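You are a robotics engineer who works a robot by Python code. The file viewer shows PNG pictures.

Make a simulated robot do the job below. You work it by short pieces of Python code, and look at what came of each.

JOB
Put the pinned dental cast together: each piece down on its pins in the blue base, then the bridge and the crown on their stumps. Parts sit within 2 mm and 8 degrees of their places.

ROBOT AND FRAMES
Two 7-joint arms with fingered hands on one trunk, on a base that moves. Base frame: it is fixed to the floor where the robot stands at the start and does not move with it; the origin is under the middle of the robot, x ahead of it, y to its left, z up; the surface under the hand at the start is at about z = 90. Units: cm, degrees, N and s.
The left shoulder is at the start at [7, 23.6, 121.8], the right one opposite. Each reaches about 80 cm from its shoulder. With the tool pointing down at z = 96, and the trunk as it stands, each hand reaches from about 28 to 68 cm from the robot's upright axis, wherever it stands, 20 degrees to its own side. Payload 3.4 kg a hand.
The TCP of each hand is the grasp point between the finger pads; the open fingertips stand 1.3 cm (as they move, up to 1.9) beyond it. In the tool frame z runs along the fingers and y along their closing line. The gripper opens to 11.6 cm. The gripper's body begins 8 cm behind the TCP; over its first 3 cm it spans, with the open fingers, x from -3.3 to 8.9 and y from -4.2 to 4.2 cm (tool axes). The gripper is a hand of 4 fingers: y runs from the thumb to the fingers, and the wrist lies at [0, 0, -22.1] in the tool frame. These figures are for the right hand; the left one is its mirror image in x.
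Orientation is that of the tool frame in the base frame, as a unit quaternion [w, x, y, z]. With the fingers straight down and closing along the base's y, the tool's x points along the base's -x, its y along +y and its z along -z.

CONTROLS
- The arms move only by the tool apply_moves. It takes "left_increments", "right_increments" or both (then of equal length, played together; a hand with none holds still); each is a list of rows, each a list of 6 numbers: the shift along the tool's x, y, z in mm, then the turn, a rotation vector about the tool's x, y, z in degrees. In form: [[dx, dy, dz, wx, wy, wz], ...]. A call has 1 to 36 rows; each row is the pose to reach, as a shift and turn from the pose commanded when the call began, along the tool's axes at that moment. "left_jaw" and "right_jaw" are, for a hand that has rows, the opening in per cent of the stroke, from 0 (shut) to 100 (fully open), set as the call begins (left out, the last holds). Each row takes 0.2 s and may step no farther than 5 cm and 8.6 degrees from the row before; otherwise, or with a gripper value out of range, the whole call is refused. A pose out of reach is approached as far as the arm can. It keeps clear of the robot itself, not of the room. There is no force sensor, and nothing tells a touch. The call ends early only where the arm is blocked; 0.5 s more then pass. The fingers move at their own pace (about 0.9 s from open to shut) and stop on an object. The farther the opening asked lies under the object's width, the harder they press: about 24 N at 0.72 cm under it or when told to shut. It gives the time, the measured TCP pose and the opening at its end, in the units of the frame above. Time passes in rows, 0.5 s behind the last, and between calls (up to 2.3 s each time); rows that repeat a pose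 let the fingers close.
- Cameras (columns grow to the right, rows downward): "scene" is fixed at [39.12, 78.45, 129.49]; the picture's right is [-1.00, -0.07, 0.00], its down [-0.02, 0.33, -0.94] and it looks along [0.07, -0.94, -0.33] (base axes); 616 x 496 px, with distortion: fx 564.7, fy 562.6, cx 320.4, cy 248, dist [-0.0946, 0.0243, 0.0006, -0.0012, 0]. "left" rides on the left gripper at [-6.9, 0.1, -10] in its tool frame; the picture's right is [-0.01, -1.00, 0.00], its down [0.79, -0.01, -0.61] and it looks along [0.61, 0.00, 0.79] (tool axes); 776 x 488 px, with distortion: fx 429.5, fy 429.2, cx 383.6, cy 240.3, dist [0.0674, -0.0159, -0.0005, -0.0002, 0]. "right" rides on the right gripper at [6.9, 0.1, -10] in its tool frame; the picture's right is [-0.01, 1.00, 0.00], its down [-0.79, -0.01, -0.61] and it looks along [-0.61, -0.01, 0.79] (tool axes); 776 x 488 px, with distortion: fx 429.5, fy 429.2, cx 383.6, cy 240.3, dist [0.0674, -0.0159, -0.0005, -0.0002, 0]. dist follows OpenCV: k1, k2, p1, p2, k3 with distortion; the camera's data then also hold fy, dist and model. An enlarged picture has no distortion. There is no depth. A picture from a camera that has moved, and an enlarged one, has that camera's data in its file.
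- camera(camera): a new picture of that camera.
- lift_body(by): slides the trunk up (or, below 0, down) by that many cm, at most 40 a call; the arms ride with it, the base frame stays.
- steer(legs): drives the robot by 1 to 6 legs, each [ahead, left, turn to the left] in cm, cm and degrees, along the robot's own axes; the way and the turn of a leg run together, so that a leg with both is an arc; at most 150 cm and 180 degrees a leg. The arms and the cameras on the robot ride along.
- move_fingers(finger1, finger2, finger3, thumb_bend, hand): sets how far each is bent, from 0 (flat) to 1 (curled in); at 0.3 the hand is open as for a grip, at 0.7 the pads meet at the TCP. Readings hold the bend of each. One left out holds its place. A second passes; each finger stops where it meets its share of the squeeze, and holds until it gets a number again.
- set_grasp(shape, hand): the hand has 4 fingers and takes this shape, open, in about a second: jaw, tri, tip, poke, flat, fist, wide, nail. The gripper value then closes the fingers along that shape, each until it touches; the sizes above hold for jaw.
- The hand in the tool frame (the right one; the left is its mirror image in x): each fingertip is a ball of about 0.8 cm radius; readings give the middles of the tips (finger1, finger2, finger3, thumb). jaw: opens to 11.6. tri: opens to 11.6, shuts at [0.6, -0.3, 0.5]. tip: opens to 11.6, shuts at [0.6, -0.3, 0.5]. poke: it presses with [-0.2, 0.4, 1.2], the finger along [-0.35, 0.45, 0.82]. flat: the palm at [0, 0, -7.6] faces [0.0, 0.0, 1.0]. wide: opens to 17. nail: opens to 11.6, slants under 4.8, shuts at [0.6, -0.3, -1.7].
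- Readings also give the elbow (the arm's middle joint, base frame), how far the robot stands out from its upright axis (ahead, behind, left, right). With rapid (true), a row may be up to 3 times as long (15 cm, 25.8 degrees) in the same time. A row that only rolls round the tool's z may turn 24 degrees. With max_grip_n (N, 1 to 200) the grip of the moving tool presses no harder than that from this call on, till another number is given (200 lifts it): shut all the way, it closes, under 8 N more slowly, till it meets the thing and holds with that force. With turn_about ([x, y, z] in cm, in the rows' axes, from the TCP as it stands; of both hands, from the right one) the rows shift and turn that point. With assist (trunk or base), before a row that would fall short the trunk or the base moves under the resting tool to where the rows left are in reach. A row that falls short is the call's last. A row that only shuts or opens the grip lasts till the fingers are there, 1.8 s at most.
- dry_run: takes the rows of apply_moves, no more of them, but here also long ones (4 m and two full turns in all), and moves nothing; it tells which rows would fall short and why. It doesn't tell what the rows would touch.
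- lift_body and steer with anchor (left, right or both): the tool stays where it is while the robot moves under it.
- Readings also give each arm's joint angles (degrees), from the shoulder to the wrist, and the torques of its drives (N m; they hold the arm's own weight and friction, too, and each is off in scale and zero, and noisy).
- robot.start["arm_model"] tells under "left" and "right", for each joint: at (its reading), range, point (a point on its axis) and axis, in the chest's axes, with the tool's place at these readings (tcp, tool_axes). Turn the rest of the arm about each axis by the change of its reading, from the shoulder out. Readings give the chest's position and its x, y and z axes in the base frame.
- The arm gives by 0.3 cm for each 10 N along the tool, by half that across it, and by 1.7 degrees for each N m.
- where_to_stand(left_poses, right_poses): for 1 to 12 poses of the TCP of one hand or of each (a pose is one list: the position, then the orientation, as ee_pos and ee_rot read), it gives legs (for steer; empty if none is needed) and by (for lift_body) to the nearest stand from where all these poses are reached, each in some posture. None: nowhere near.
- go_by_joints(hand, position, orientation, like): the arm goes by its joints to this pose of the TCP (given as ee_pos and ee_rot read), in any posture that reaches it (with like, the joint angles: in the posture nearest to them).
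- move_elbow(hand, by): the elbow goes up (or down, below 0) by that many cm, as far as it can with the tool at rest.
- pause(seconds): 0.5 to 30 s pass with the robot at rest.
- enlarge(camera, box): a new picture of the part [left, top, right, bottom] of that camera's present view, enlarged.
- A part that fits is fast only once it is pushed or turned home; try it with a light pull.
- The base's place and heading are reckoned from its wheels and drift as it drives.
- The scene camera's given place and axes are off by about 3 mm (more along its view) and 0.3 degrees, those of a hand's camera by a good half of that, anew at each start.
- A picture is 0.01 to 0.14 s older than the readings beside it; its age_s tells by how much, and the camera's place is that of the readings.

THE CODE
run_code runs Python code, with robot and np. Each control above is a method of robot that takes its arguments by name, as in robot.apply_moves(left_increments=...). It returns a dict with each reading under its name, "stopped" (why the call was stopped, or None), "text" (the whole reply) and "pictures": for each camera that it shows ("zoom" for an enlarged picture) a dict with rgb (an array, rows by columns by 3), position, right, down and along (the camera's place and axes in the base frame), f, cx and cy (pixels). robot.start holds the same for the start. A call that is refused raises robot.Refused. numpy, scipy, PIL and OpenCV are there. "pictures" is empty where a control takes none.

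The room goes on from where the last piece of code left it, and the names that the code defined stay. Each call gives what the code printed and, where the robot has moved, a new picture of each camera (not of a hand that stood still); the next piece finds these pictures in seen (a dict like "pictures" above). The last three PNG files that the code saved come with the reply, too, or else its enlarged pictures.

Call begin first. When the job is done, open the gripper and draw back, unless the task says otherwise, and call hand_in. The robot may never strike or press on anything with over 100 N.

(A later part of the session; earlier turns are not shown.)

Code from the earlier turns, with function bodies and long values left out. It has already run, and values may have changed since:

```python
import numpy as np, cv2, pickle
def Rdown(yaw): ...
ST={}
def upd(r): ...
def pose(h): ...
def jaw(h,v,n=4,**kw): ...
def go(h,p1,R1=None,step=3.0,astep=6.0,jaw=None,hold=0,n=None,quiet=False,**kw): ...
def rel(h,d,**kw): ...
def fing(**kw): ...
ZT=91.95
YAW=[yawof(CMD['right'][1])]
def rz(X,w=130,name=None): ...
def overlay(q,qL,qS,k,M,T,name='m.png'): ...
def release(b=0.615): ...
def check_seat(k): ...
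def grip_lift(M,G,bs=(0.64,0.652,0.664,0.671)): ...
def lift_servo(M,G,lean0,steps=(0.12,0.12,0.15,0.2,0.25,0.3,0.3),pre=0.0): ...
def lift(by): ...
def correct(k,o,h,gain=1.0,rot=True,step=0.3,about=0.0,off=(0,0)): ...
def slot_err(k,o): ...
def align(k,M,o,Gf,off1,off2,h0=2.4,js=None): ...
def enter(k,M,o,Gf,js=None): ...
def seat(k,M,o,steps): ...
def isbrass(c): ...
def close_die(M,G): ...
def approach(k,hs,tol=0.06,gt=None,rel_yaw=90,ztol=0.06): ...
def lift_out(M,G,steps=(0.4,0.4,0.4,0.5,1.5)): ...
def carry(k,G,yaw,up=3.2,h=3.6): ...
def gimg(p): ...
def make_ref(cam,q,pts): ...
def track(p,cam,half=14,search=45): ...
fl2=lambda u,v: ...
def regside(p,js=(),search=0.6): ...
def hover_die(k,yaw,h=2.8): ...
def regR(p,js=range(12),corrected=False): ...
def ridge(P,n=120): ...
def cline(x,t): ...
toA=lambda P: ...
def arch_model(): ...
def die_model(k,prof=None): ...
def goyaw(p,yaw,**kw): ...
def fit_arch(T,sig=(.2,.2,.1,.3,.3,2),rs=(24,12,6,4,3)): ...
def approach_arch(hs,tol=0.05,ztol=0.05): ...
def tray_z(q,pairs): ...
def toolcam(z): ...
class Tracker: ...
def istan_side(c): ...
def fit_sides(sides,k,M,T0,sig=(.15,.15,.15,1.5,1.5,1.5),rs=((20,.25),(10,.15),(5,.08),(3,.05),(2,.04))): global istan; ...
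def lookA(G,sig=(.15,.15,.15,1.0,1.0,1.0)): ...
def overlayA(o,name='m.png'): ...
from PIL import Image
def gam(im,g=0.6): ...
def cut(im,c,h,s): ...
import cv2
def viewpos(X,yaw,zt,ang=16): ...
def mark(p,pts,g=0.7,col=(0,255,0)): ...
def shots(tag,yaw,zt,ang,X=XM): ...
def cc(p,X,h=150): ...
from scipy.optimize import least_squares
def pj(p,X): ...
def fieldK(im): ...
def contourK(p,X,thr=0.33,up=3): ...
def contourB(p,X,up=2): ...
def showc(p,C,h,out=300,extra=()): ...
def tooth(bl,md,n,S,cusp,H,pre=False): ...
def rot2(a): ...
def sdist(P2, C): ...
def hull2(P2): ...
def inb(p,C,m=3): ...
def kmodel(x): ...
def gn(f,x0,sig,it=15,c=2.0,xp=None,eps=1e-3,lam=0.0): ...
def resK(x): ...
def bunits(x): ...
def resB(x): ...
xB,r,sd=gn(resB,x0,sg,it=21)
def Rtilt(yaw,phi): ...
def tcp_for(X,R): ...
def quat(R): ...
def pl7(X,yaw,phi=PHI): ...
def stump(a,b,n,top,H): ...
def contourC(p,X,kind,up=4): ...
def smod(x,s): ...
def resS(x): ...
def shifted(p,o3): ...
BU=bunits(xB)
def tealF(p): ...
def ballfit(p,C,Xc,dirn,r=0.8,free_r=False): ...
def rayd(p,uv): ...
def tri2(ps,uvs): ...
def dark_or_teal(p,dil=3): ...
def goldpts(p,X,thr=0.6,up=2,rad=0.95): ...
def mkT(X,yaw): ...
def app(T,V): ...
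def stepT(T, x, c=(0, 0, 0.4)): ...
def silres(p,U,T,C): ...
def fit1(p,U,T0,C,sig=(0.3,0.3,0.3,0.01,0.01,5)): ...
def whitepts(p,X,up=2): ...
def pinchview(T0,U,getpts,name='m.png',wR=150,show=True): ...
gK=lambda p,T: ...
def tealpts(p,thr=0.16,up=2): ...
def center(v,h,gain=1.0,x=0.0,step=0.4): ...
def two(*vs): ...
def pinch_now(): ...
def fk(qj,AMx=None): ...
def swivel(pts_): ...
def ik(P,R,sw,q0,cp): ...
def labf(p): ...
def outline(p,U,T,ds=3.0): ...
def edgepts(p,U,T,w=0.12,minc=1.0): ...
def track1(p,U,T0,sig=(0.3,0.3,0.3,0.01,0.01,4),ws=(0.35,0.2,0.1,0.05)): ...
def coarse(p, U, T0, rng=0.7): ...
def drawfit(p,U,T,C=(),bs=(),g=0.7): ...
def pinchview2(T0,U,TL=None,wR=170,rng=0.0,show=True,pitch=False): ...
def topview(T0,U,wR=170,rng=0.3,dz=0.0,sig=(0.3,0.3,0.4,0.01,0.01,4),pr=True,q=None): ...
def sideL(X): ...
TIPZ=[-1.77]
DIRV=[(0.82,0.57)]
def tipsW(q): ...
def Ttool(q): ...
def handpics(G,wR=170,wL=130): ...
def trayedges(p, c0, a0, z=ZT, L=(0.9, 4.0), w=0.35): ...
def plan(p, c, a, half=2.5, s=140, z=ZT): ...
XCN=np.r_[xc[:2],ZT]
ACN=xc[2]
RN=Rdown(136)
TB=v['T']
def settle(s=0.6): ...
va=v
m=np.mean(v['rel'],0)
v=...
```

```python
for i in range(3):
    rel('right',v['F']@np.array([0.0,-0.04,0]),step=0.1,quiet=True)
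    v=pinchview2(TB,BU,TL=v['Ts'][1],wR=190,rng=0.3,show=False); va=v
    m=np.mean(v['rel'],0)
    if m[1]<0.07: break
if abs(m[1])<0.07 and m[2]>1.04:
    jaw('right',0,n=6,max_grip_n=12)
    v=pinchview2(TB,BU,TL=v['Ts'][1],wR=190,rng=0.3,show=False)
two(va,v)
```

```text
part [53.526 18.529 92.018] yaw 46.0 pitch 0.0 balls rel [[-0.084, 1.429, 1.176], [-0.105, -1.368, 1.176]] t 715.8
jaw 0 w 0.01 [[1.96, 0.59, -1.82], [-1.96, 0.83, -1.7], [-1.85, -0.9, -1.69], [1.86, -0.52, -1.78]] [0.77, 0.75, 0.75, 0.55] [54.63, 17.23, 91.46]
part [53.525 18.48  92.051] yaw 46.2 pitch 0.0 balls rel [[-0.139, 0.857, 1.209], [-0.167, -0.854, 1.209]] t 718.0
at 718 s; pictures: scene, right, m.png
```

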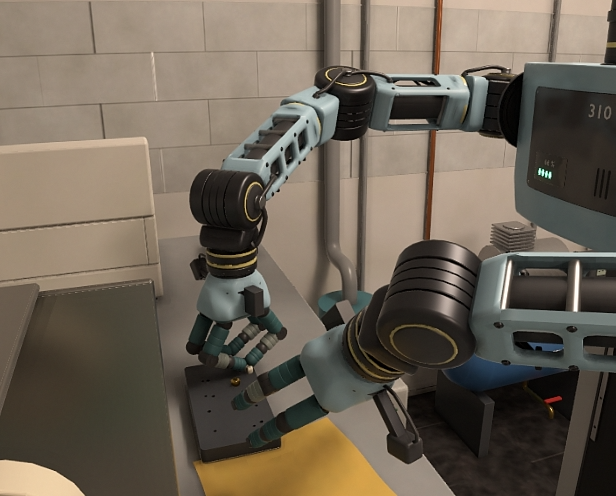

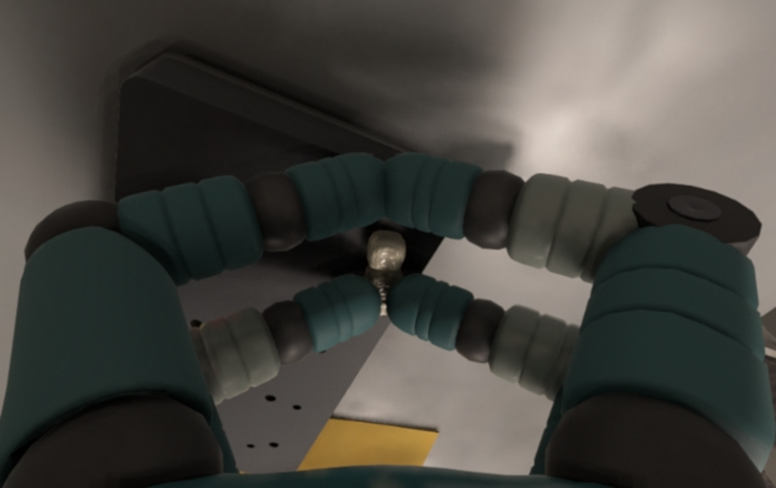

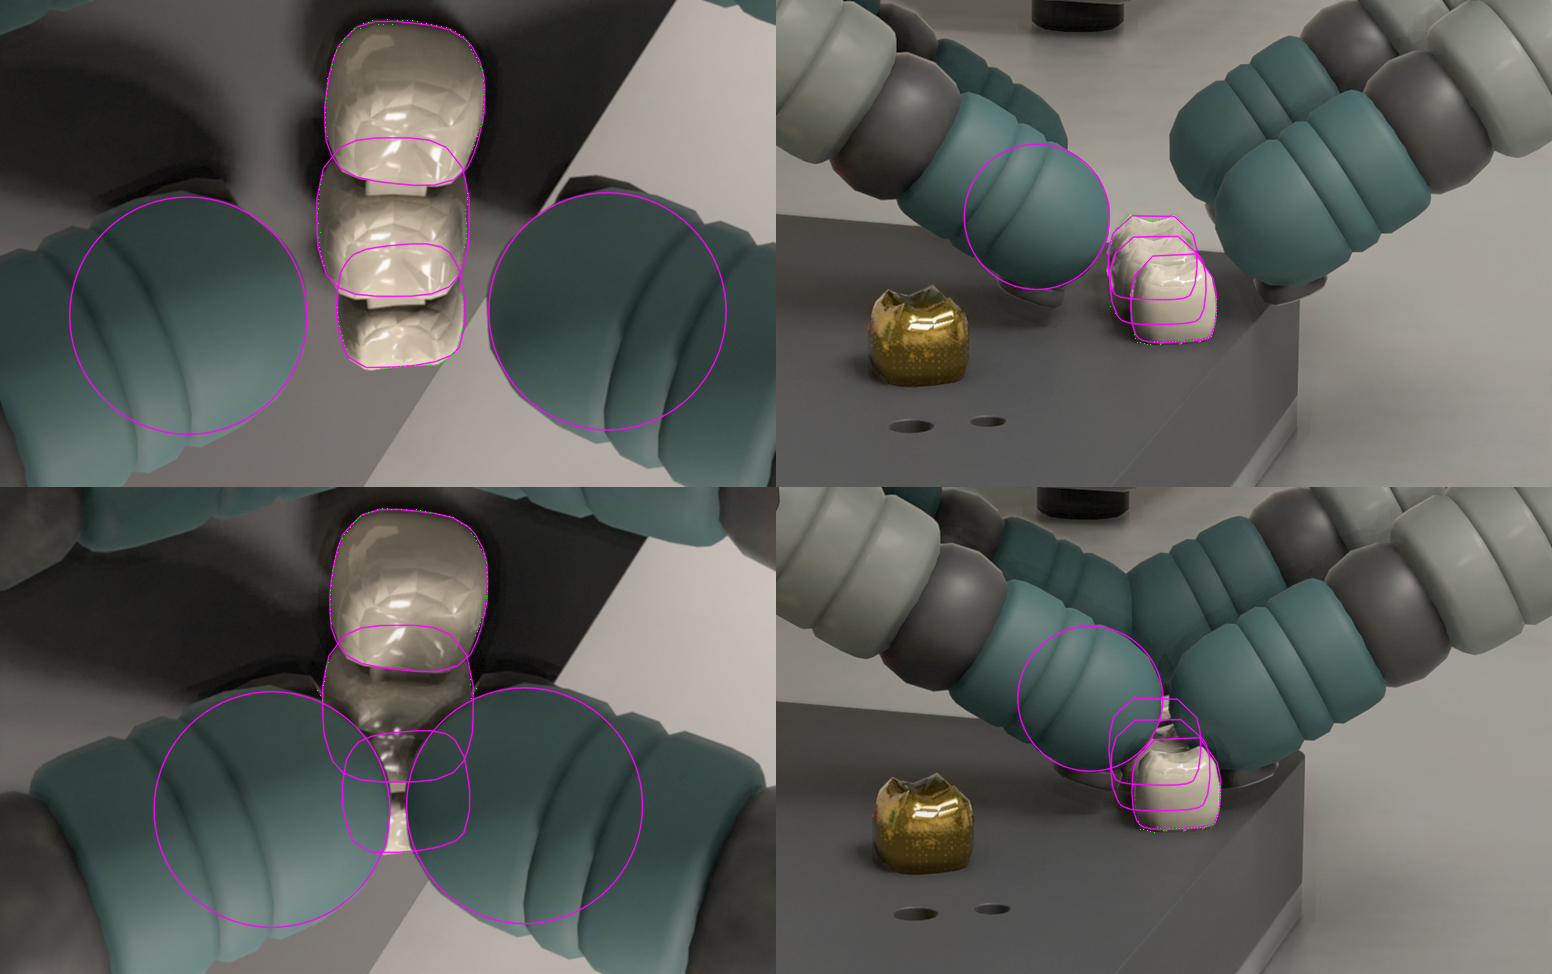

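```python
wa=topview(TB,BU,wR=190,rng=0.2); 
lift(0.25)
TB2=TB.copy(); TB2[2,3]+=0.2
v=pinchview2(TB2,BU,wR=190,rng=0.3,show=False); w=topview(TB2,BU,q=v['q'],rng=0.3); two(v)
```

```text
top: part [53.51  18.49  92.033] yaw 46.2 balls rel [[-0.199, 0.865, 1.152], [-0.199, -0.858, 1.178]] e 0.54 t 718.0
part [53.539 18.629 91.992] yaw 46.0 pitch -0.0 balls rel [[-0.117, 0.871, 1.249], [-0.149, -0.861, 1.249]] t 718.7
top: part [53.657 18.601 92.091] yaw 46.0 balls rel [[-0.173, 0.866, 1.184], [-0.173, -0.855, 1.215]] e 0.68 t 718.7
at 719 s; pictures: scene, m.png
```

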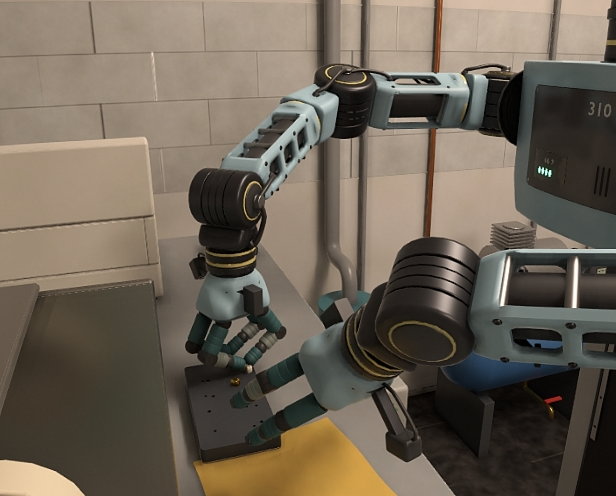

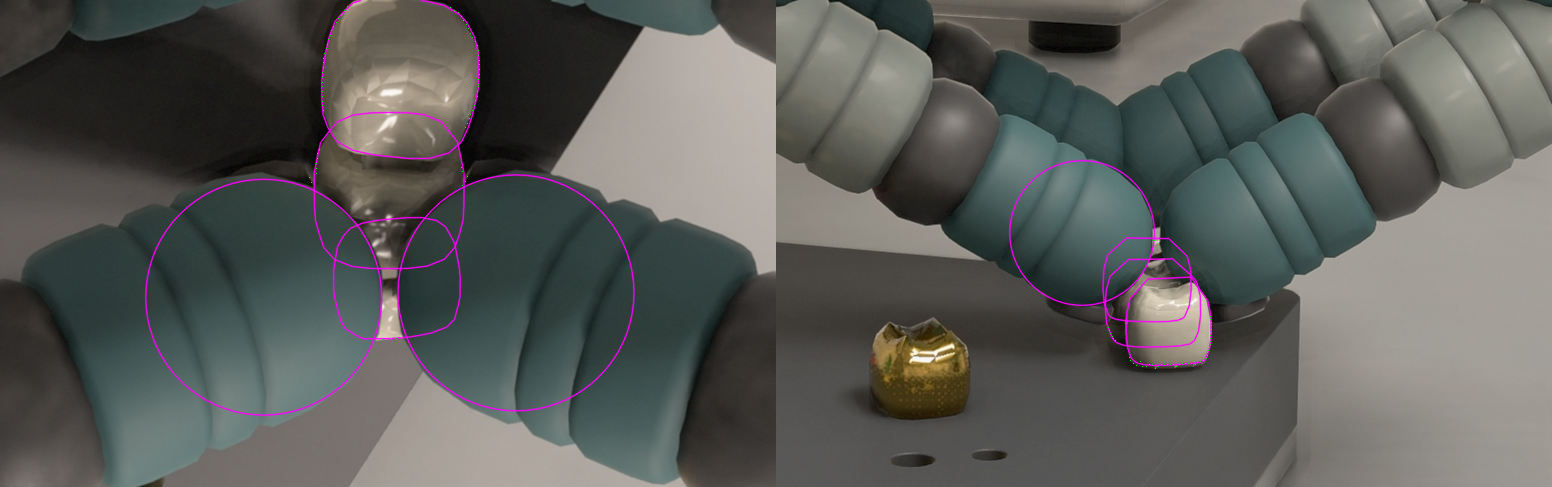

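```python
GB=np.linalg.inv(Ttool(w['q']))@w['T']
def inhand(G,U,wR=200,pr=True):
    P,R=pose('right'); T0=np.eye(4); T0[:3,:3]=R; T0[:3,3]=P
    q=rz(app(T0@G,[0,0,0.5]),wR); T0=Ttool(q)@G
    w=topview(T0,U,q=q,rng=0.15,pr=pr); w['G']=np.linalg.inv(Ttool(q))@w['T']; return w
DVC=np.array([np.cos(np.radians(ACN)),np.sin(np.radians(ACN)),0])
X=pinch_now()+(XCN-2.4*DVC-np.r_[w['T'][:2,3],ZT])+[0,0,0.15]
go('right',tcp_for(pinch_now()+[0,0,0.15],RN),RN,step=0.1,quiet=True)
go('right',tcp_for(X,RN),RN,step=0.25,quiet=True)
w=inhand(GB,BU); ims=[w['im']]
for yw in (113,90,67.6):
    if np.mean(w['rel'],0)[2]>1.34: print('slipping'); break
    go('right',tcp_for(X,Rdown(yw)),Rdown(yw),step=0.5,astep=3,quiet=True); YAW[0]=yw
    w=inhand(GB,BU)
Image.fromarray(np.hstack([w['im'],sideL(app(w['T'],[0,0,0.6]))])).save('m.png')
```

```text
top: part [54.201 17.406 92.192] yaw 46.0 balls rel [[-0.188, 0.868, 1.171], [-0.188, -0.856, 1.201]] e 0.35 t 720.8
top: part [54.12  17.246 92.145] yaw 23.0 balls rel [[-0.166, 0.866, 1.204], [-0.166, -0.854, 1.225]] e 0.35 t 722.9
top: part [54.276 17.317 92.124] yaw -0.5 balls rel [[-0.156, 0.868, 1.225], [-0.156, -0.852, 1.24]] e 0.34 t 725.0
top: part [54.072 17.445 92.191] yaw -22.9 balls rel [[-0.135, 0.869, 1.241], [-0.135, -0.846, 1.26]] e 0.36 t 727.0
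at 727 s; pictures: scene, right, m.png
```

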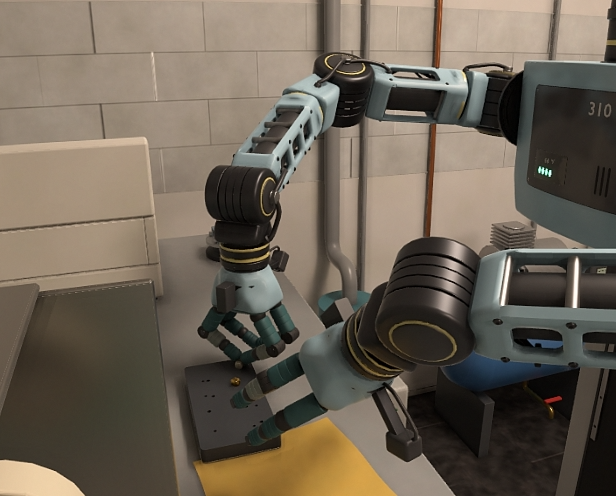

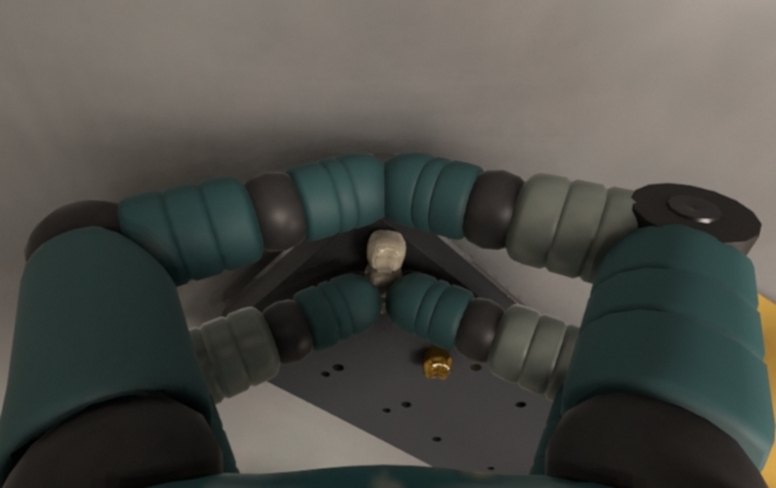

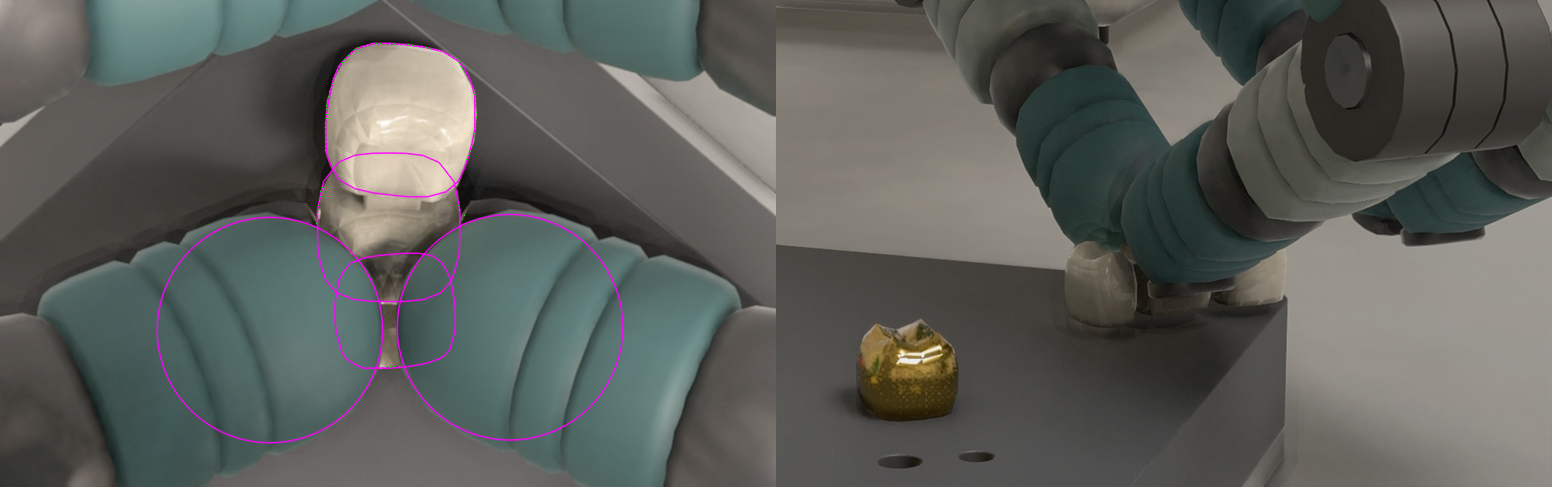

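```python
RN=Rdown(67.6)
def diagpos(w,zref=None):
    T=w['T']; z=T[2,3] if zref is None else zref
    x,E,e=trayedges(w['q'],XCN[:2]+(w['q']['position'][:2]*0),ACN,z=z,L=(0.8,2.6),w=0.4)
    dv=np.array([np.cos(np.radians(x[2])),np.sin(np.radians(x[2]))]); lv=np.array([-dv[1],dv[0]]); D=T[:2,3]-x[:2]
    yaw=np.degrees(np.arctan2(T[1,0],T[0,0]))
    print('corner',np.round(x,2),'d %.3f lat %.3f'%(-D@dv,D@lv),'yaw rel %.1f'%((yaw-x[2]-90+180)%360-180),[len(e_[1]) for e_ in E],'e %.3f'%e)
    im=w['im'].copy()
    for sgn,Xe in E:
        for u in pj(w['q'],Xe): cv2.circle(im,(int(u[0]),int(u[1])),1,(255,255,0),-1)
    return -D@dv,D@lv,x,im
d,lat,x,im=diagpos(w,zref=ZT)
LVC=np.array([-DVC[1],DVC[0],0])
rel('right',DVC*(d-1.25)-LVC*lat,step=0.25,quiet=True)
lift(-0.22)
w=inhand(w['G'],BU); d,lat,x,im=diagpos(w)
Image.fromarray(np.hstack([im,sideL(app(w['T'],[0,0,0.6]))])).save('m.png')
```

```text
corner [ 53.68  15.37 247.67] d 2.064 lat -0.426 yaw rel -0.6 [36, 22] e 0.002
top: part [54.189 16.52  92.056] yaw -22.9 balls rel [[-0.153, 0.861, 1.225], [-0.153, -0.847, 1.241]] e 0.39 t 728.9
corner [ 53.57  15.58 249.01] d 1.101 lat 0.236 yaw rel -1.9 [27, 18] e 0.009
at 729 s; pictures: scene, right, m.png
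```

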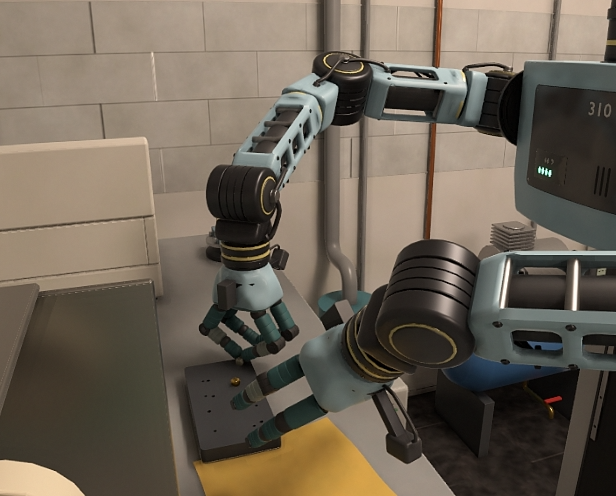

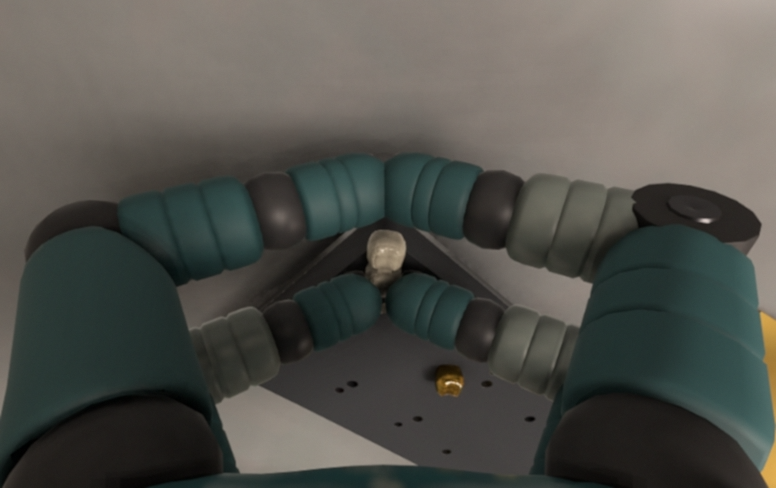

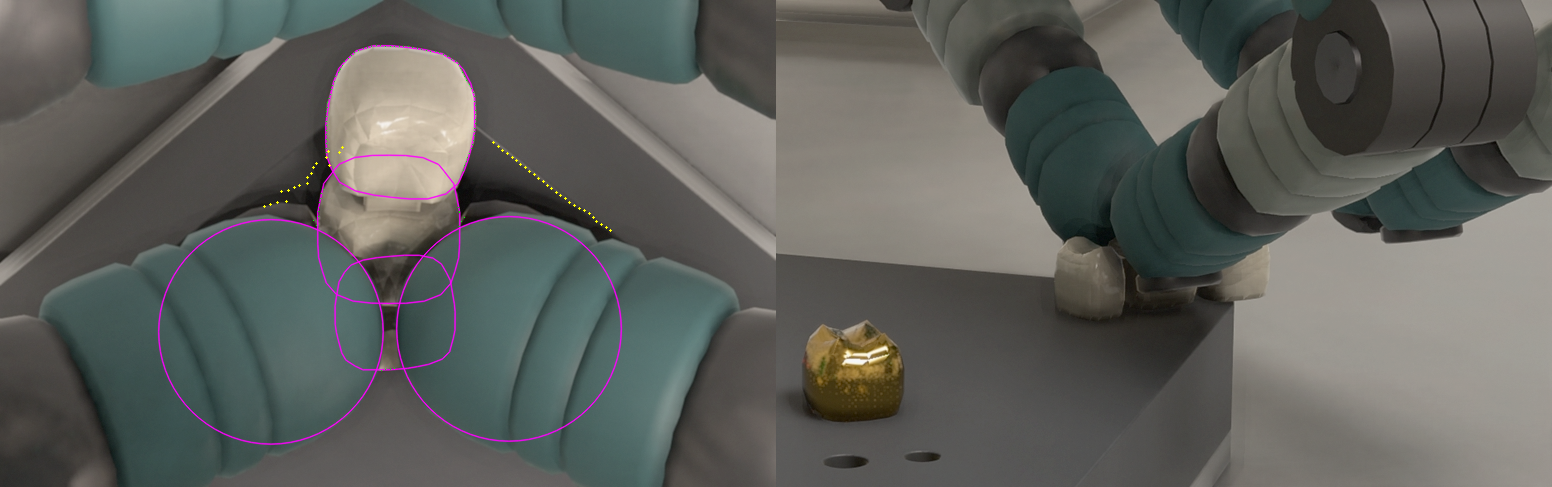

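```python
def edgeline(p,c,az,sgn,z,L,ww,pol=None):
    Lb=labf(p); a=np.radians(az+180+45*sgn); d=np.array([np.cos(a),np.sin(a),0]); n=np.array([np.cos(a+sgn*np.pi/2),np.sin(a+sgn*np.pi/2),0])
    s=np.arange(L[0],L[1],0.04); t=np.arange(-ww,ww,0.004)
    X=np.r_[c[:2],z]+s[:,None,None]*d+t[None,:,None]*n; uv=pj(p,X).astype(np.float32); h,w_=Lb.shape[:2]
    ok=(uv[...,0].min(1)>1)&(uv[...,1].min(1)>1)&(uv[...,0].max(1)<w_-2)&(uv[...,1].max(1)<h-2)
    pr=cv2.remap(Lb[...,0],uv[...,0],uv[...,1],cv2.INTER_LINEAR); occ=cv2.remap(p['_occ'].astype(np.float32),uv[...,0],uv[...,1],cv2.INTER_LINEAR).max(1)>0
    ok&=~occ
    if ok.sum()<4: return None
    m=np.median(pr[ok],0); g=m[6:]-m[:-6] if pol=='step' else (2*m[6:-6]-m[:-12]-m[12:])
    j=g.argmax(); return t[j+(3 if pol=='step' else 6)],g[j],ok.sum(),X[ok,j+(3 if pol=='step' else 6)]
def cornerfit(w,z=None,zb=1.62,show=True):
    T=w['T']; p=w['q']; z=T[2,3] if z is None else z; c=XCN[:2]+np.array([0.1,0.1]); im=w['im'].copy(); offs={}
    for key,sgn,zz,L,ww,pol in (('bl',1,z-zb,(1.2,4),0.45,'step'),('br',-1,z-zb,(1.2,4),0.45,'step'),('tl',1,z,(1.0,2.2),0.3,'ridge'),('tr',-1,z,(1.0,2.2),0.3,'ridge')):
        r=edgeline(p,c,ACN,sgn,zz,L,ww,pol); offs[key]=r
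        if r:
            for u in pj(p,r[3]): cv2.circle(im,(int(u[0]),int(u[1])),1,(255,255,0),-1)
    print({k:(None if r is None else (round(r[0],3),round(float(r[1]),1),int(r[2]))) for k,r in offs.items()})
    return offs,c,im
offs,c,im=cornerfit(w)
Image.fromarray(im).save('m.png')
```

```text
{'bl': (np.float64(-0.042), 17.1, 41), 'br': (np.float64(0.082), 11.2, 45), 'tl': (np.float64(-0.036), 13.5, 17), 'tr': (np.float64(0.132), 2.3, 18)}
at 729 s; pictures: m.png
```

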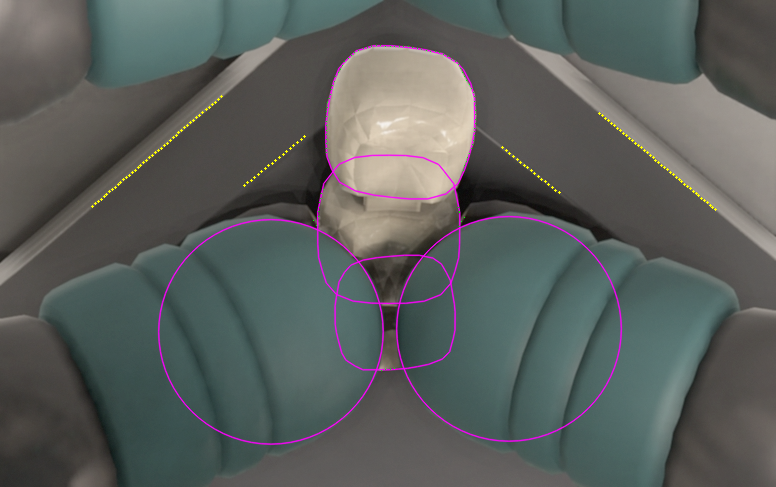

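```python
def cornerpos(w,z=None):
    offs,c,im=cornerfit(w,z)
    n1=np.array([np.cos(np.radians(ACN-45)),np.sin(np.radians(ACN-45))]); n2=np.array([np.cos(np.radians(ACN+45)),np.sin(np.radians(ACN+45))])
    diff=offs['bl'][0]-offs['br'][0]; o1=offs['tl'][0]; o2=o1-diff
    C=c+o1*n1+o2*n2; D=w['T'][:2,3]-C
    print('d %.3f lat %.3f'%(-D@DVC[:2],D@LVC[:2]),'(tr check %.3f)'%(offs['tr'][0]-o2 if offs['tr'] else 9))
    return -D@DVC[:2],D@LVC[:2],im
d,lat,im=cornerpos(w)
rel('right',DVC*(d-0.8)-LVC*lat+[0,0,0.03],step=0.08,quiet=True)
w=inhand(w['G'],BU); d,lat,im=cornerpos(w)
Image.fromarray(np.hstack([im,sideL(app(w['T'],[0,0,0.6]))])).save('m.png')
```

```text
{'bl': (np.float64(-0.042), 17.1, 41), 'br': (np.float64(0.082), 11.2, 45), 'tl': (np.float64(-0.036), 13.5, 17), 'tr': (np.float64(0.132), 2.3, 18)}
d 1.280 lat 0.093 (tr check 0.044)
top: part [53.763 16.079 91.918] yaw -22.9 balls rel [[-0.129, 0.866, 1.249], [-0.129, -0.843, 1.269]] e 0.37 t 730.7
{'bl': (np.float64(0.07), 16.0, 46), 'br': (np.float64(0.098), 11.9, 52), 'tl': None, 'tr': None}
Traceback (most recent call last):
  File "code174", line 10, in <module>
    w=inhand(w['G'],BU); d,lat,im=cornerpos(w)
                                  ~~~~~~~~~^^^
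  File "code174", line 4, in cornerpos
    diff=offs['bl'][0]-offs['br'][0]; o1=offs['tl'][0]; o2=o1-diff
                                         ~~~~~~~~~~^^^
TypeError: 'NoneType' object is not subscriptable
at 731 s; pictures: scene, right, 1628_zoom.png
```

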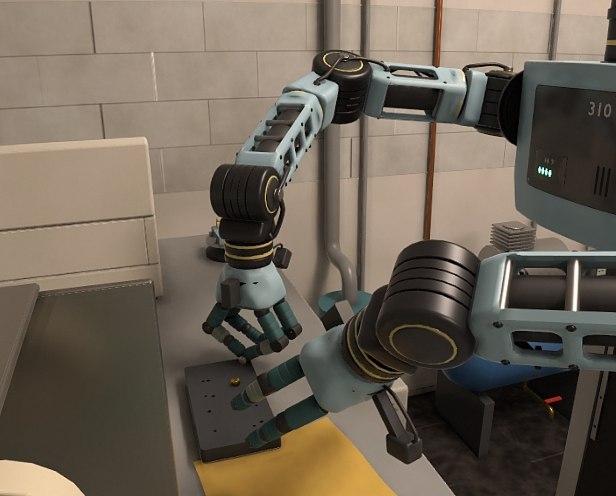

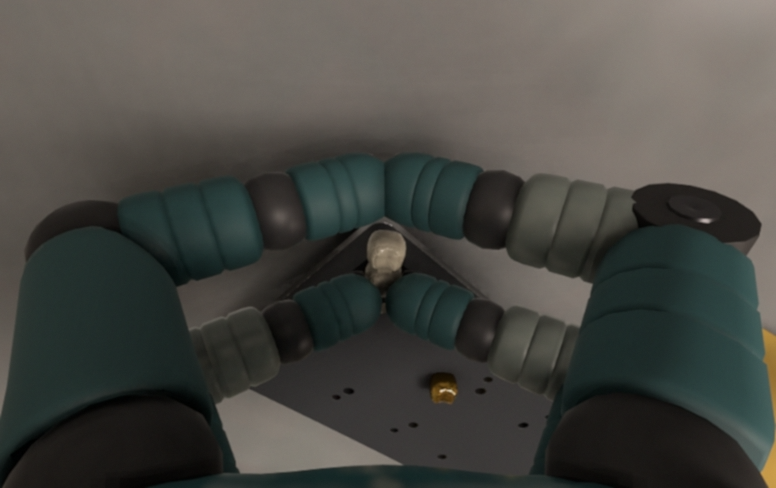

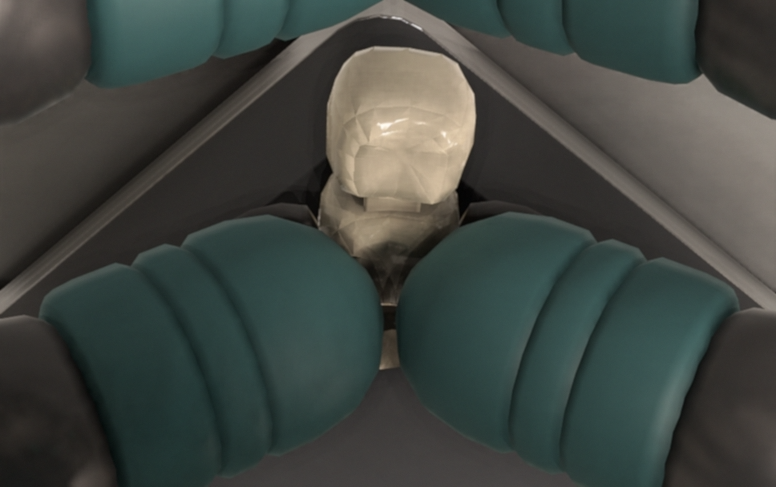

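```python
def cornerpos(w,z=None):
    offs,c,im=cornerfit(w,z)
    n1=np.array([np.cos(np.radians(ACN-45)),np.sin(np.radians(ACN-45))]); n2=np.array([np.cos(np.radians(ACN+45)),np.sin(np.radians(ACN+45))])
    C=c+(offs['bl'][0]+0.02)*n1+(offs['br'][0]+0.02)*n2; D=w['T'][:2,3]-C
    yaw=np.degrees(np.arctan2(w['T'][1,0],w['T'][0,0]))
    print('d %.3f lat %.3f yaw %.1f'%(-D@DVC[:2],D@LVC[:2],(yaw-ACN-90+90)%180-90))
    return -D@DVC[:2],D@LVC[:2],im
d,lat,im=cornerpos(w)
Image.fromarray(np.hstack([im,sideL(app(w['T'],[0,0,0.6]))])).save('m.png')
```

```text
{'bl': (np.float64(0.07), 16.0, 46), 'br': (np.float64(0.098), 11.9, 52), 'tl': None, 'tr': None}
d 0.820 lat -0.065 yaw -0.5
at 731 s; pictures: m.png
```

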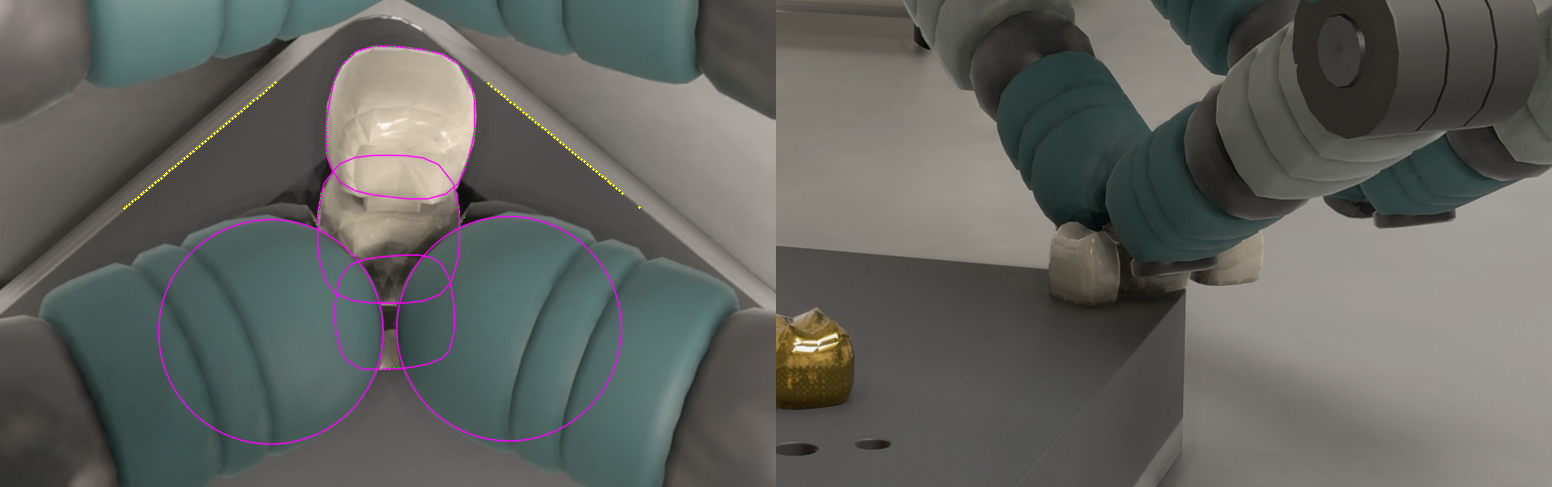

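```python
rel('right',DVC*0.11+LVC*0.05,step=0.08,quiet=True)
lift(-0.08)
w=inhand(w['G'],BU); d,lat,im=cornerpos(w)
Image.fromarray(np.hstack([im,sideL(app(w['T'],[0,0,0.6]))])).save('m.png')
```

```text
top: part [53.89  15.919 92.042] yaw -22.6 balls rel [[-0.193, 0.858, 1.185], [-0.193, -0.851, 1.2]] e 0.51 t 731.9
{'bl': (np.float64(-0.014), 15.9, 47), 'br': (np.float64(0.15), 12.9, 38), 'tl': None, 'tr': None}
d 0.699 lat 0.018 yaw -0.2
at 732 s; pictures: scene, m.png
```

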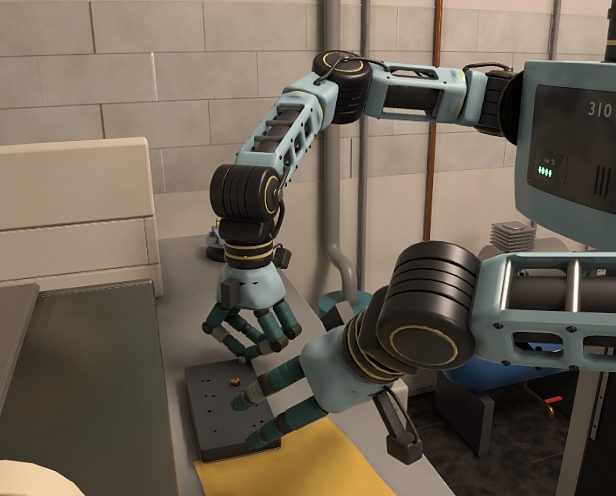

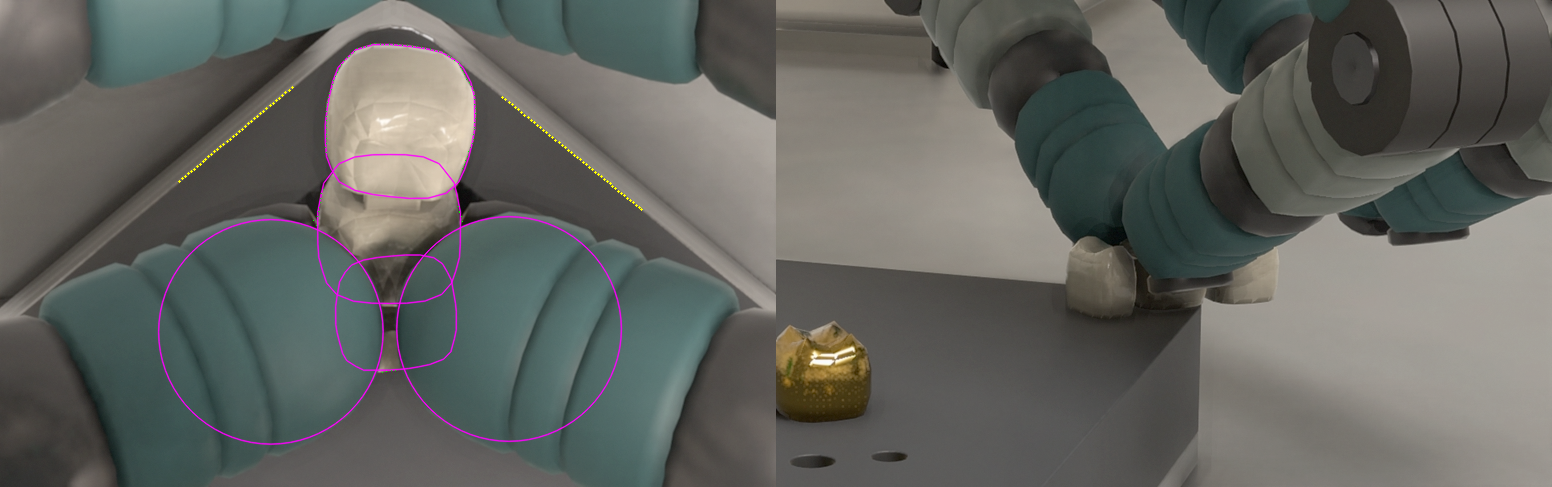

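```python
TB=w['T']
jaw('right',8,n=5)
w=topview(TB,BU,wR=200,rng=0.15); d,lat,im=cornerpos(w)
Image.fromarray(np.hstack([im,sideL(app(w['T'],[0,0,0.6]))])).save('m.png')
```

```text
jaw 8 w 0.95 [[1.92, 1.21, -1.74], [-1.92, 1.33, -1.79], [-1.9, -1.3, -1.69], [1.87, -1.28, -1.63]] [0.72, 0.72, 0.72, 0.48] [53.11, 14.38, 91.47]
top: part [53.844 15.853 92.132] yaw -22.7 balls rel [[-0.284, 1.32, 1.095], [-0.284, -1.285, 1.105]] e 1.24 t 733.8
{'bl': (np.float64(0.018), 14.9, 34), 'br': (np.float64(0.19), 12.4, 36), 'tl': (np.float64(0.072), 3.9, 5), 'tr': (np.float64(-0.22), 26.7, 9)}
d 0.671 lat -0.005 yaw -0.3
at 734 s; pictures: scene, right, m.png
```

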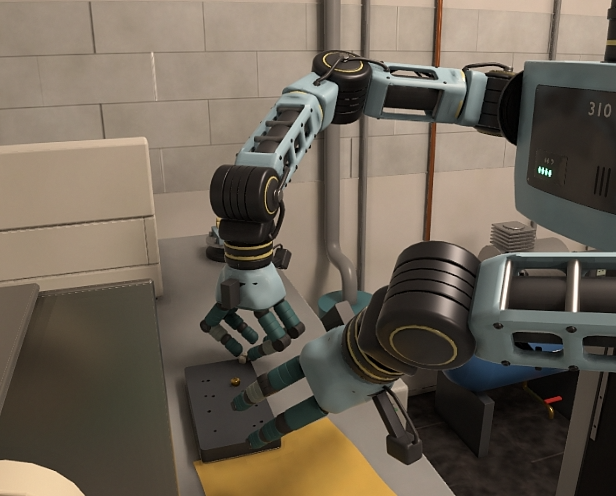

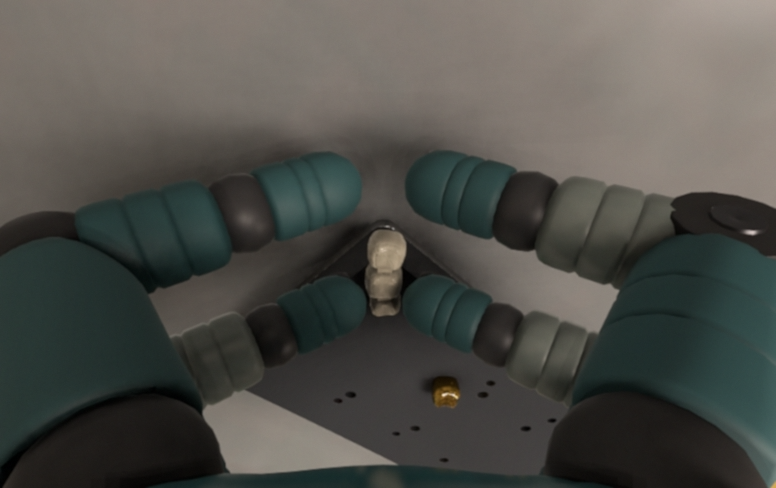

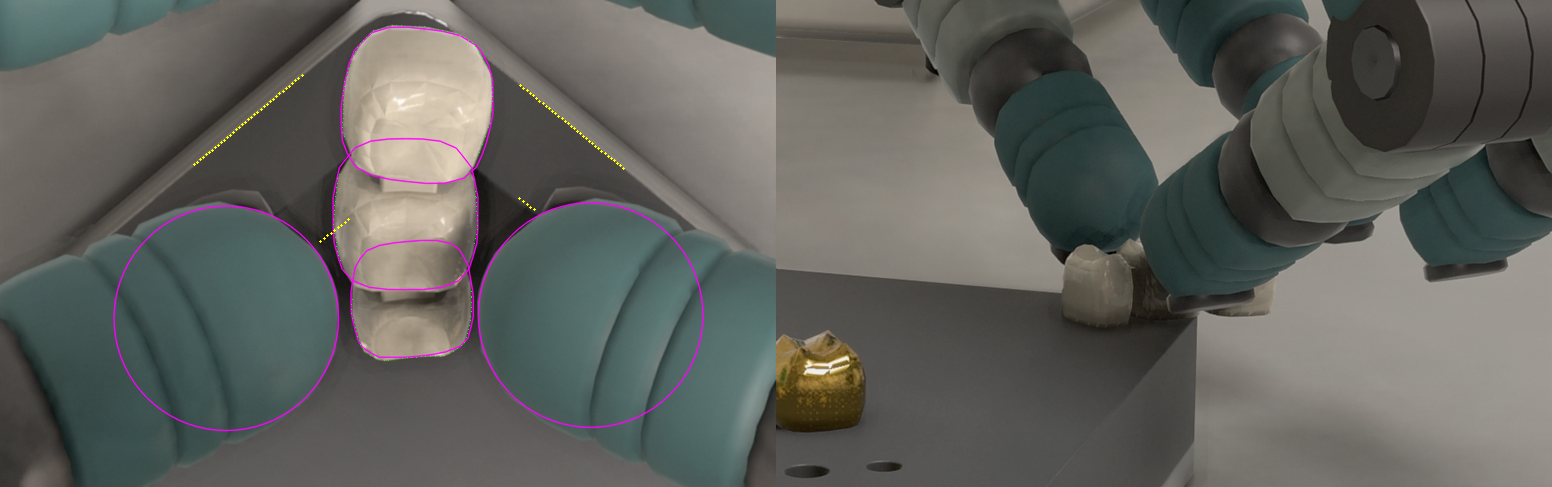

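```python
TB=w['T']
jaw('right',14,n=4)
rel('right',[0,0,1.5],step=0.4,quiet=True); rel('right',[0,0,5.5],step=1.5,quiet=True)
r=robot.set_grasp(shape='jaw',hand='right'); upd(r)
fing(finger1=0.15,thumb_bend=0.15,finger2=0.64,finger3=0.64); settle(1.0)
TIPZ[0]=0.5; DIRV[0]=(0.62,0.78); PIN=np.array([-1.9,0,0.5])
th=np.radians(np.arange(0,360,0.5))
def ring(a,b,n): c,s=np.cos(th),np.sin(th); r=(abs(c)**n+abs(s)**n)**(-1/n); return np.stack([a*r*c,b*r*s,0*c],1)
R6=ring(xB[11],xB[12],xB[13]); R7=ring(xB[14],xB[15],xB[13])@rot2(xB[16]).T+[xB[17],xB[18],0]
NB=[]
for sgn in(1,-1):
    s=least_squares(lambda y:[np.linalg.norm(Rr[:,:2]-y,axis=1).min()-0.78 for Rr in(R6,R7)],[sgn*1.15,-0.52],diff_step=1e-3); NB.append(s.x)
NB=np.array(NB); NC=NB.mean(0); ax=NB[0]-NB[1]; NA=np.degrees(np.arctan2(ax[1],ax[0])); print(NB,NC,NA,np.linalg.norm(ax)/2)
print(ST['right_fingertips'],ST['right_bend'])
```

```text
jaw 14 w 1.59 [[1.93, 1.59, -1.77], [-1.89, 1.63, -1.69], [-1.92, -1.68, -1.72], [1.93, -1.58, -1.7]] [0.7, 0.7, 0.7, 0.48] [53.11, 14.38, 91.47]
tips [[1.91, 7.92, -0.17], [-1.86, 4.0, 1.01], [-1.93, -3.96, 1.04], [1.78, -7.98, -0.22]] bend [0.15, 0.47, 0.47, 0.2] w 14.4
[[ 1.204 -0.641]
 [-1.273 -0.444]] [-0.034 -0.542] -4.543644559244398 1.2422735038474555
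[[1.91, 7.92, -0.17], [-1.89, 2.36, 0.76], [-1.84, -2.42, 0.81], [1.78, -7.98, -0.22]] [0.15, 0.58, 0.58, 0.2]
at 741 s; pictures: scene, right
```

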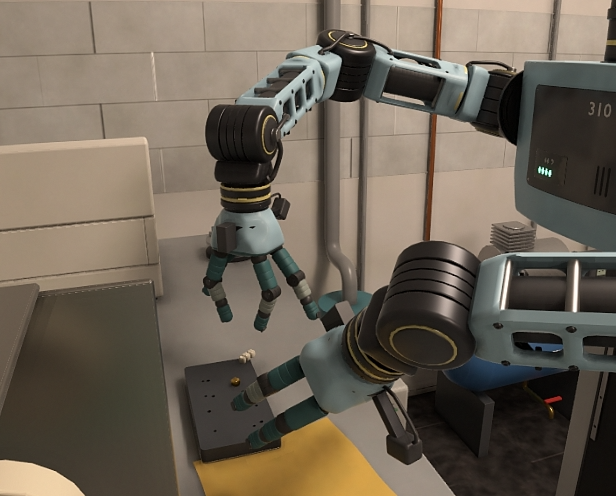

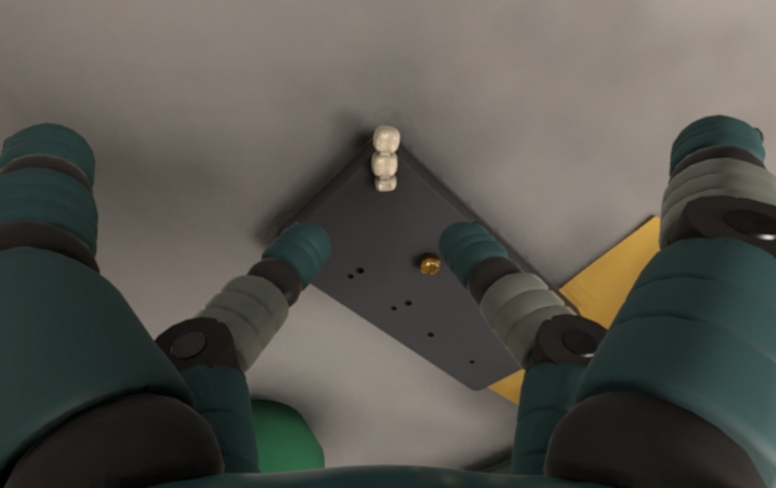

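```python
RN=Rdown(62.8); YAW[0]=62.8
XN=app(TB,[NC[0],NC[1],0]); XN[2]=ZT
go('right',tcp_for(XN+[0,0,4],RN),RN,step=1.2,quiet=True)
fing(finger2=0.645,finger3=0.645)
go('right',tcp_for(XN+[0,0,1.9],RN),RN,step=0.6,quiet=True)
TB[2,3]=ZT
v=pinchview2(TB,BU,wR=170,rng=0.5); TB=v['T']
w=topview(TB,BU,q=v['q'])
```

```text
tips [[1.91, 7.92, -0.17], [-1.89, 1.72, 0.5], [-1.89, -1.69, 0.49], [1.78, -7.98, -0.22]] bend [0.15, 0.64, 0.64, 0.2] w 14.4
part [53.834 15.97  91.881] yaw -22.8 pitch -0.0 balls rel [[0.507, 1.52, 1.948], [0.491, -1.826, 1.948]] t 744.1
top: part [53.768 15.881 91.977] yaw -22.8 balls rel [[0.319, 1.542, 1.708], [0.319, -1.847, 1.728]] e 0.97 t 744.1
at 744 s; pictures: scene, right, m.png
```

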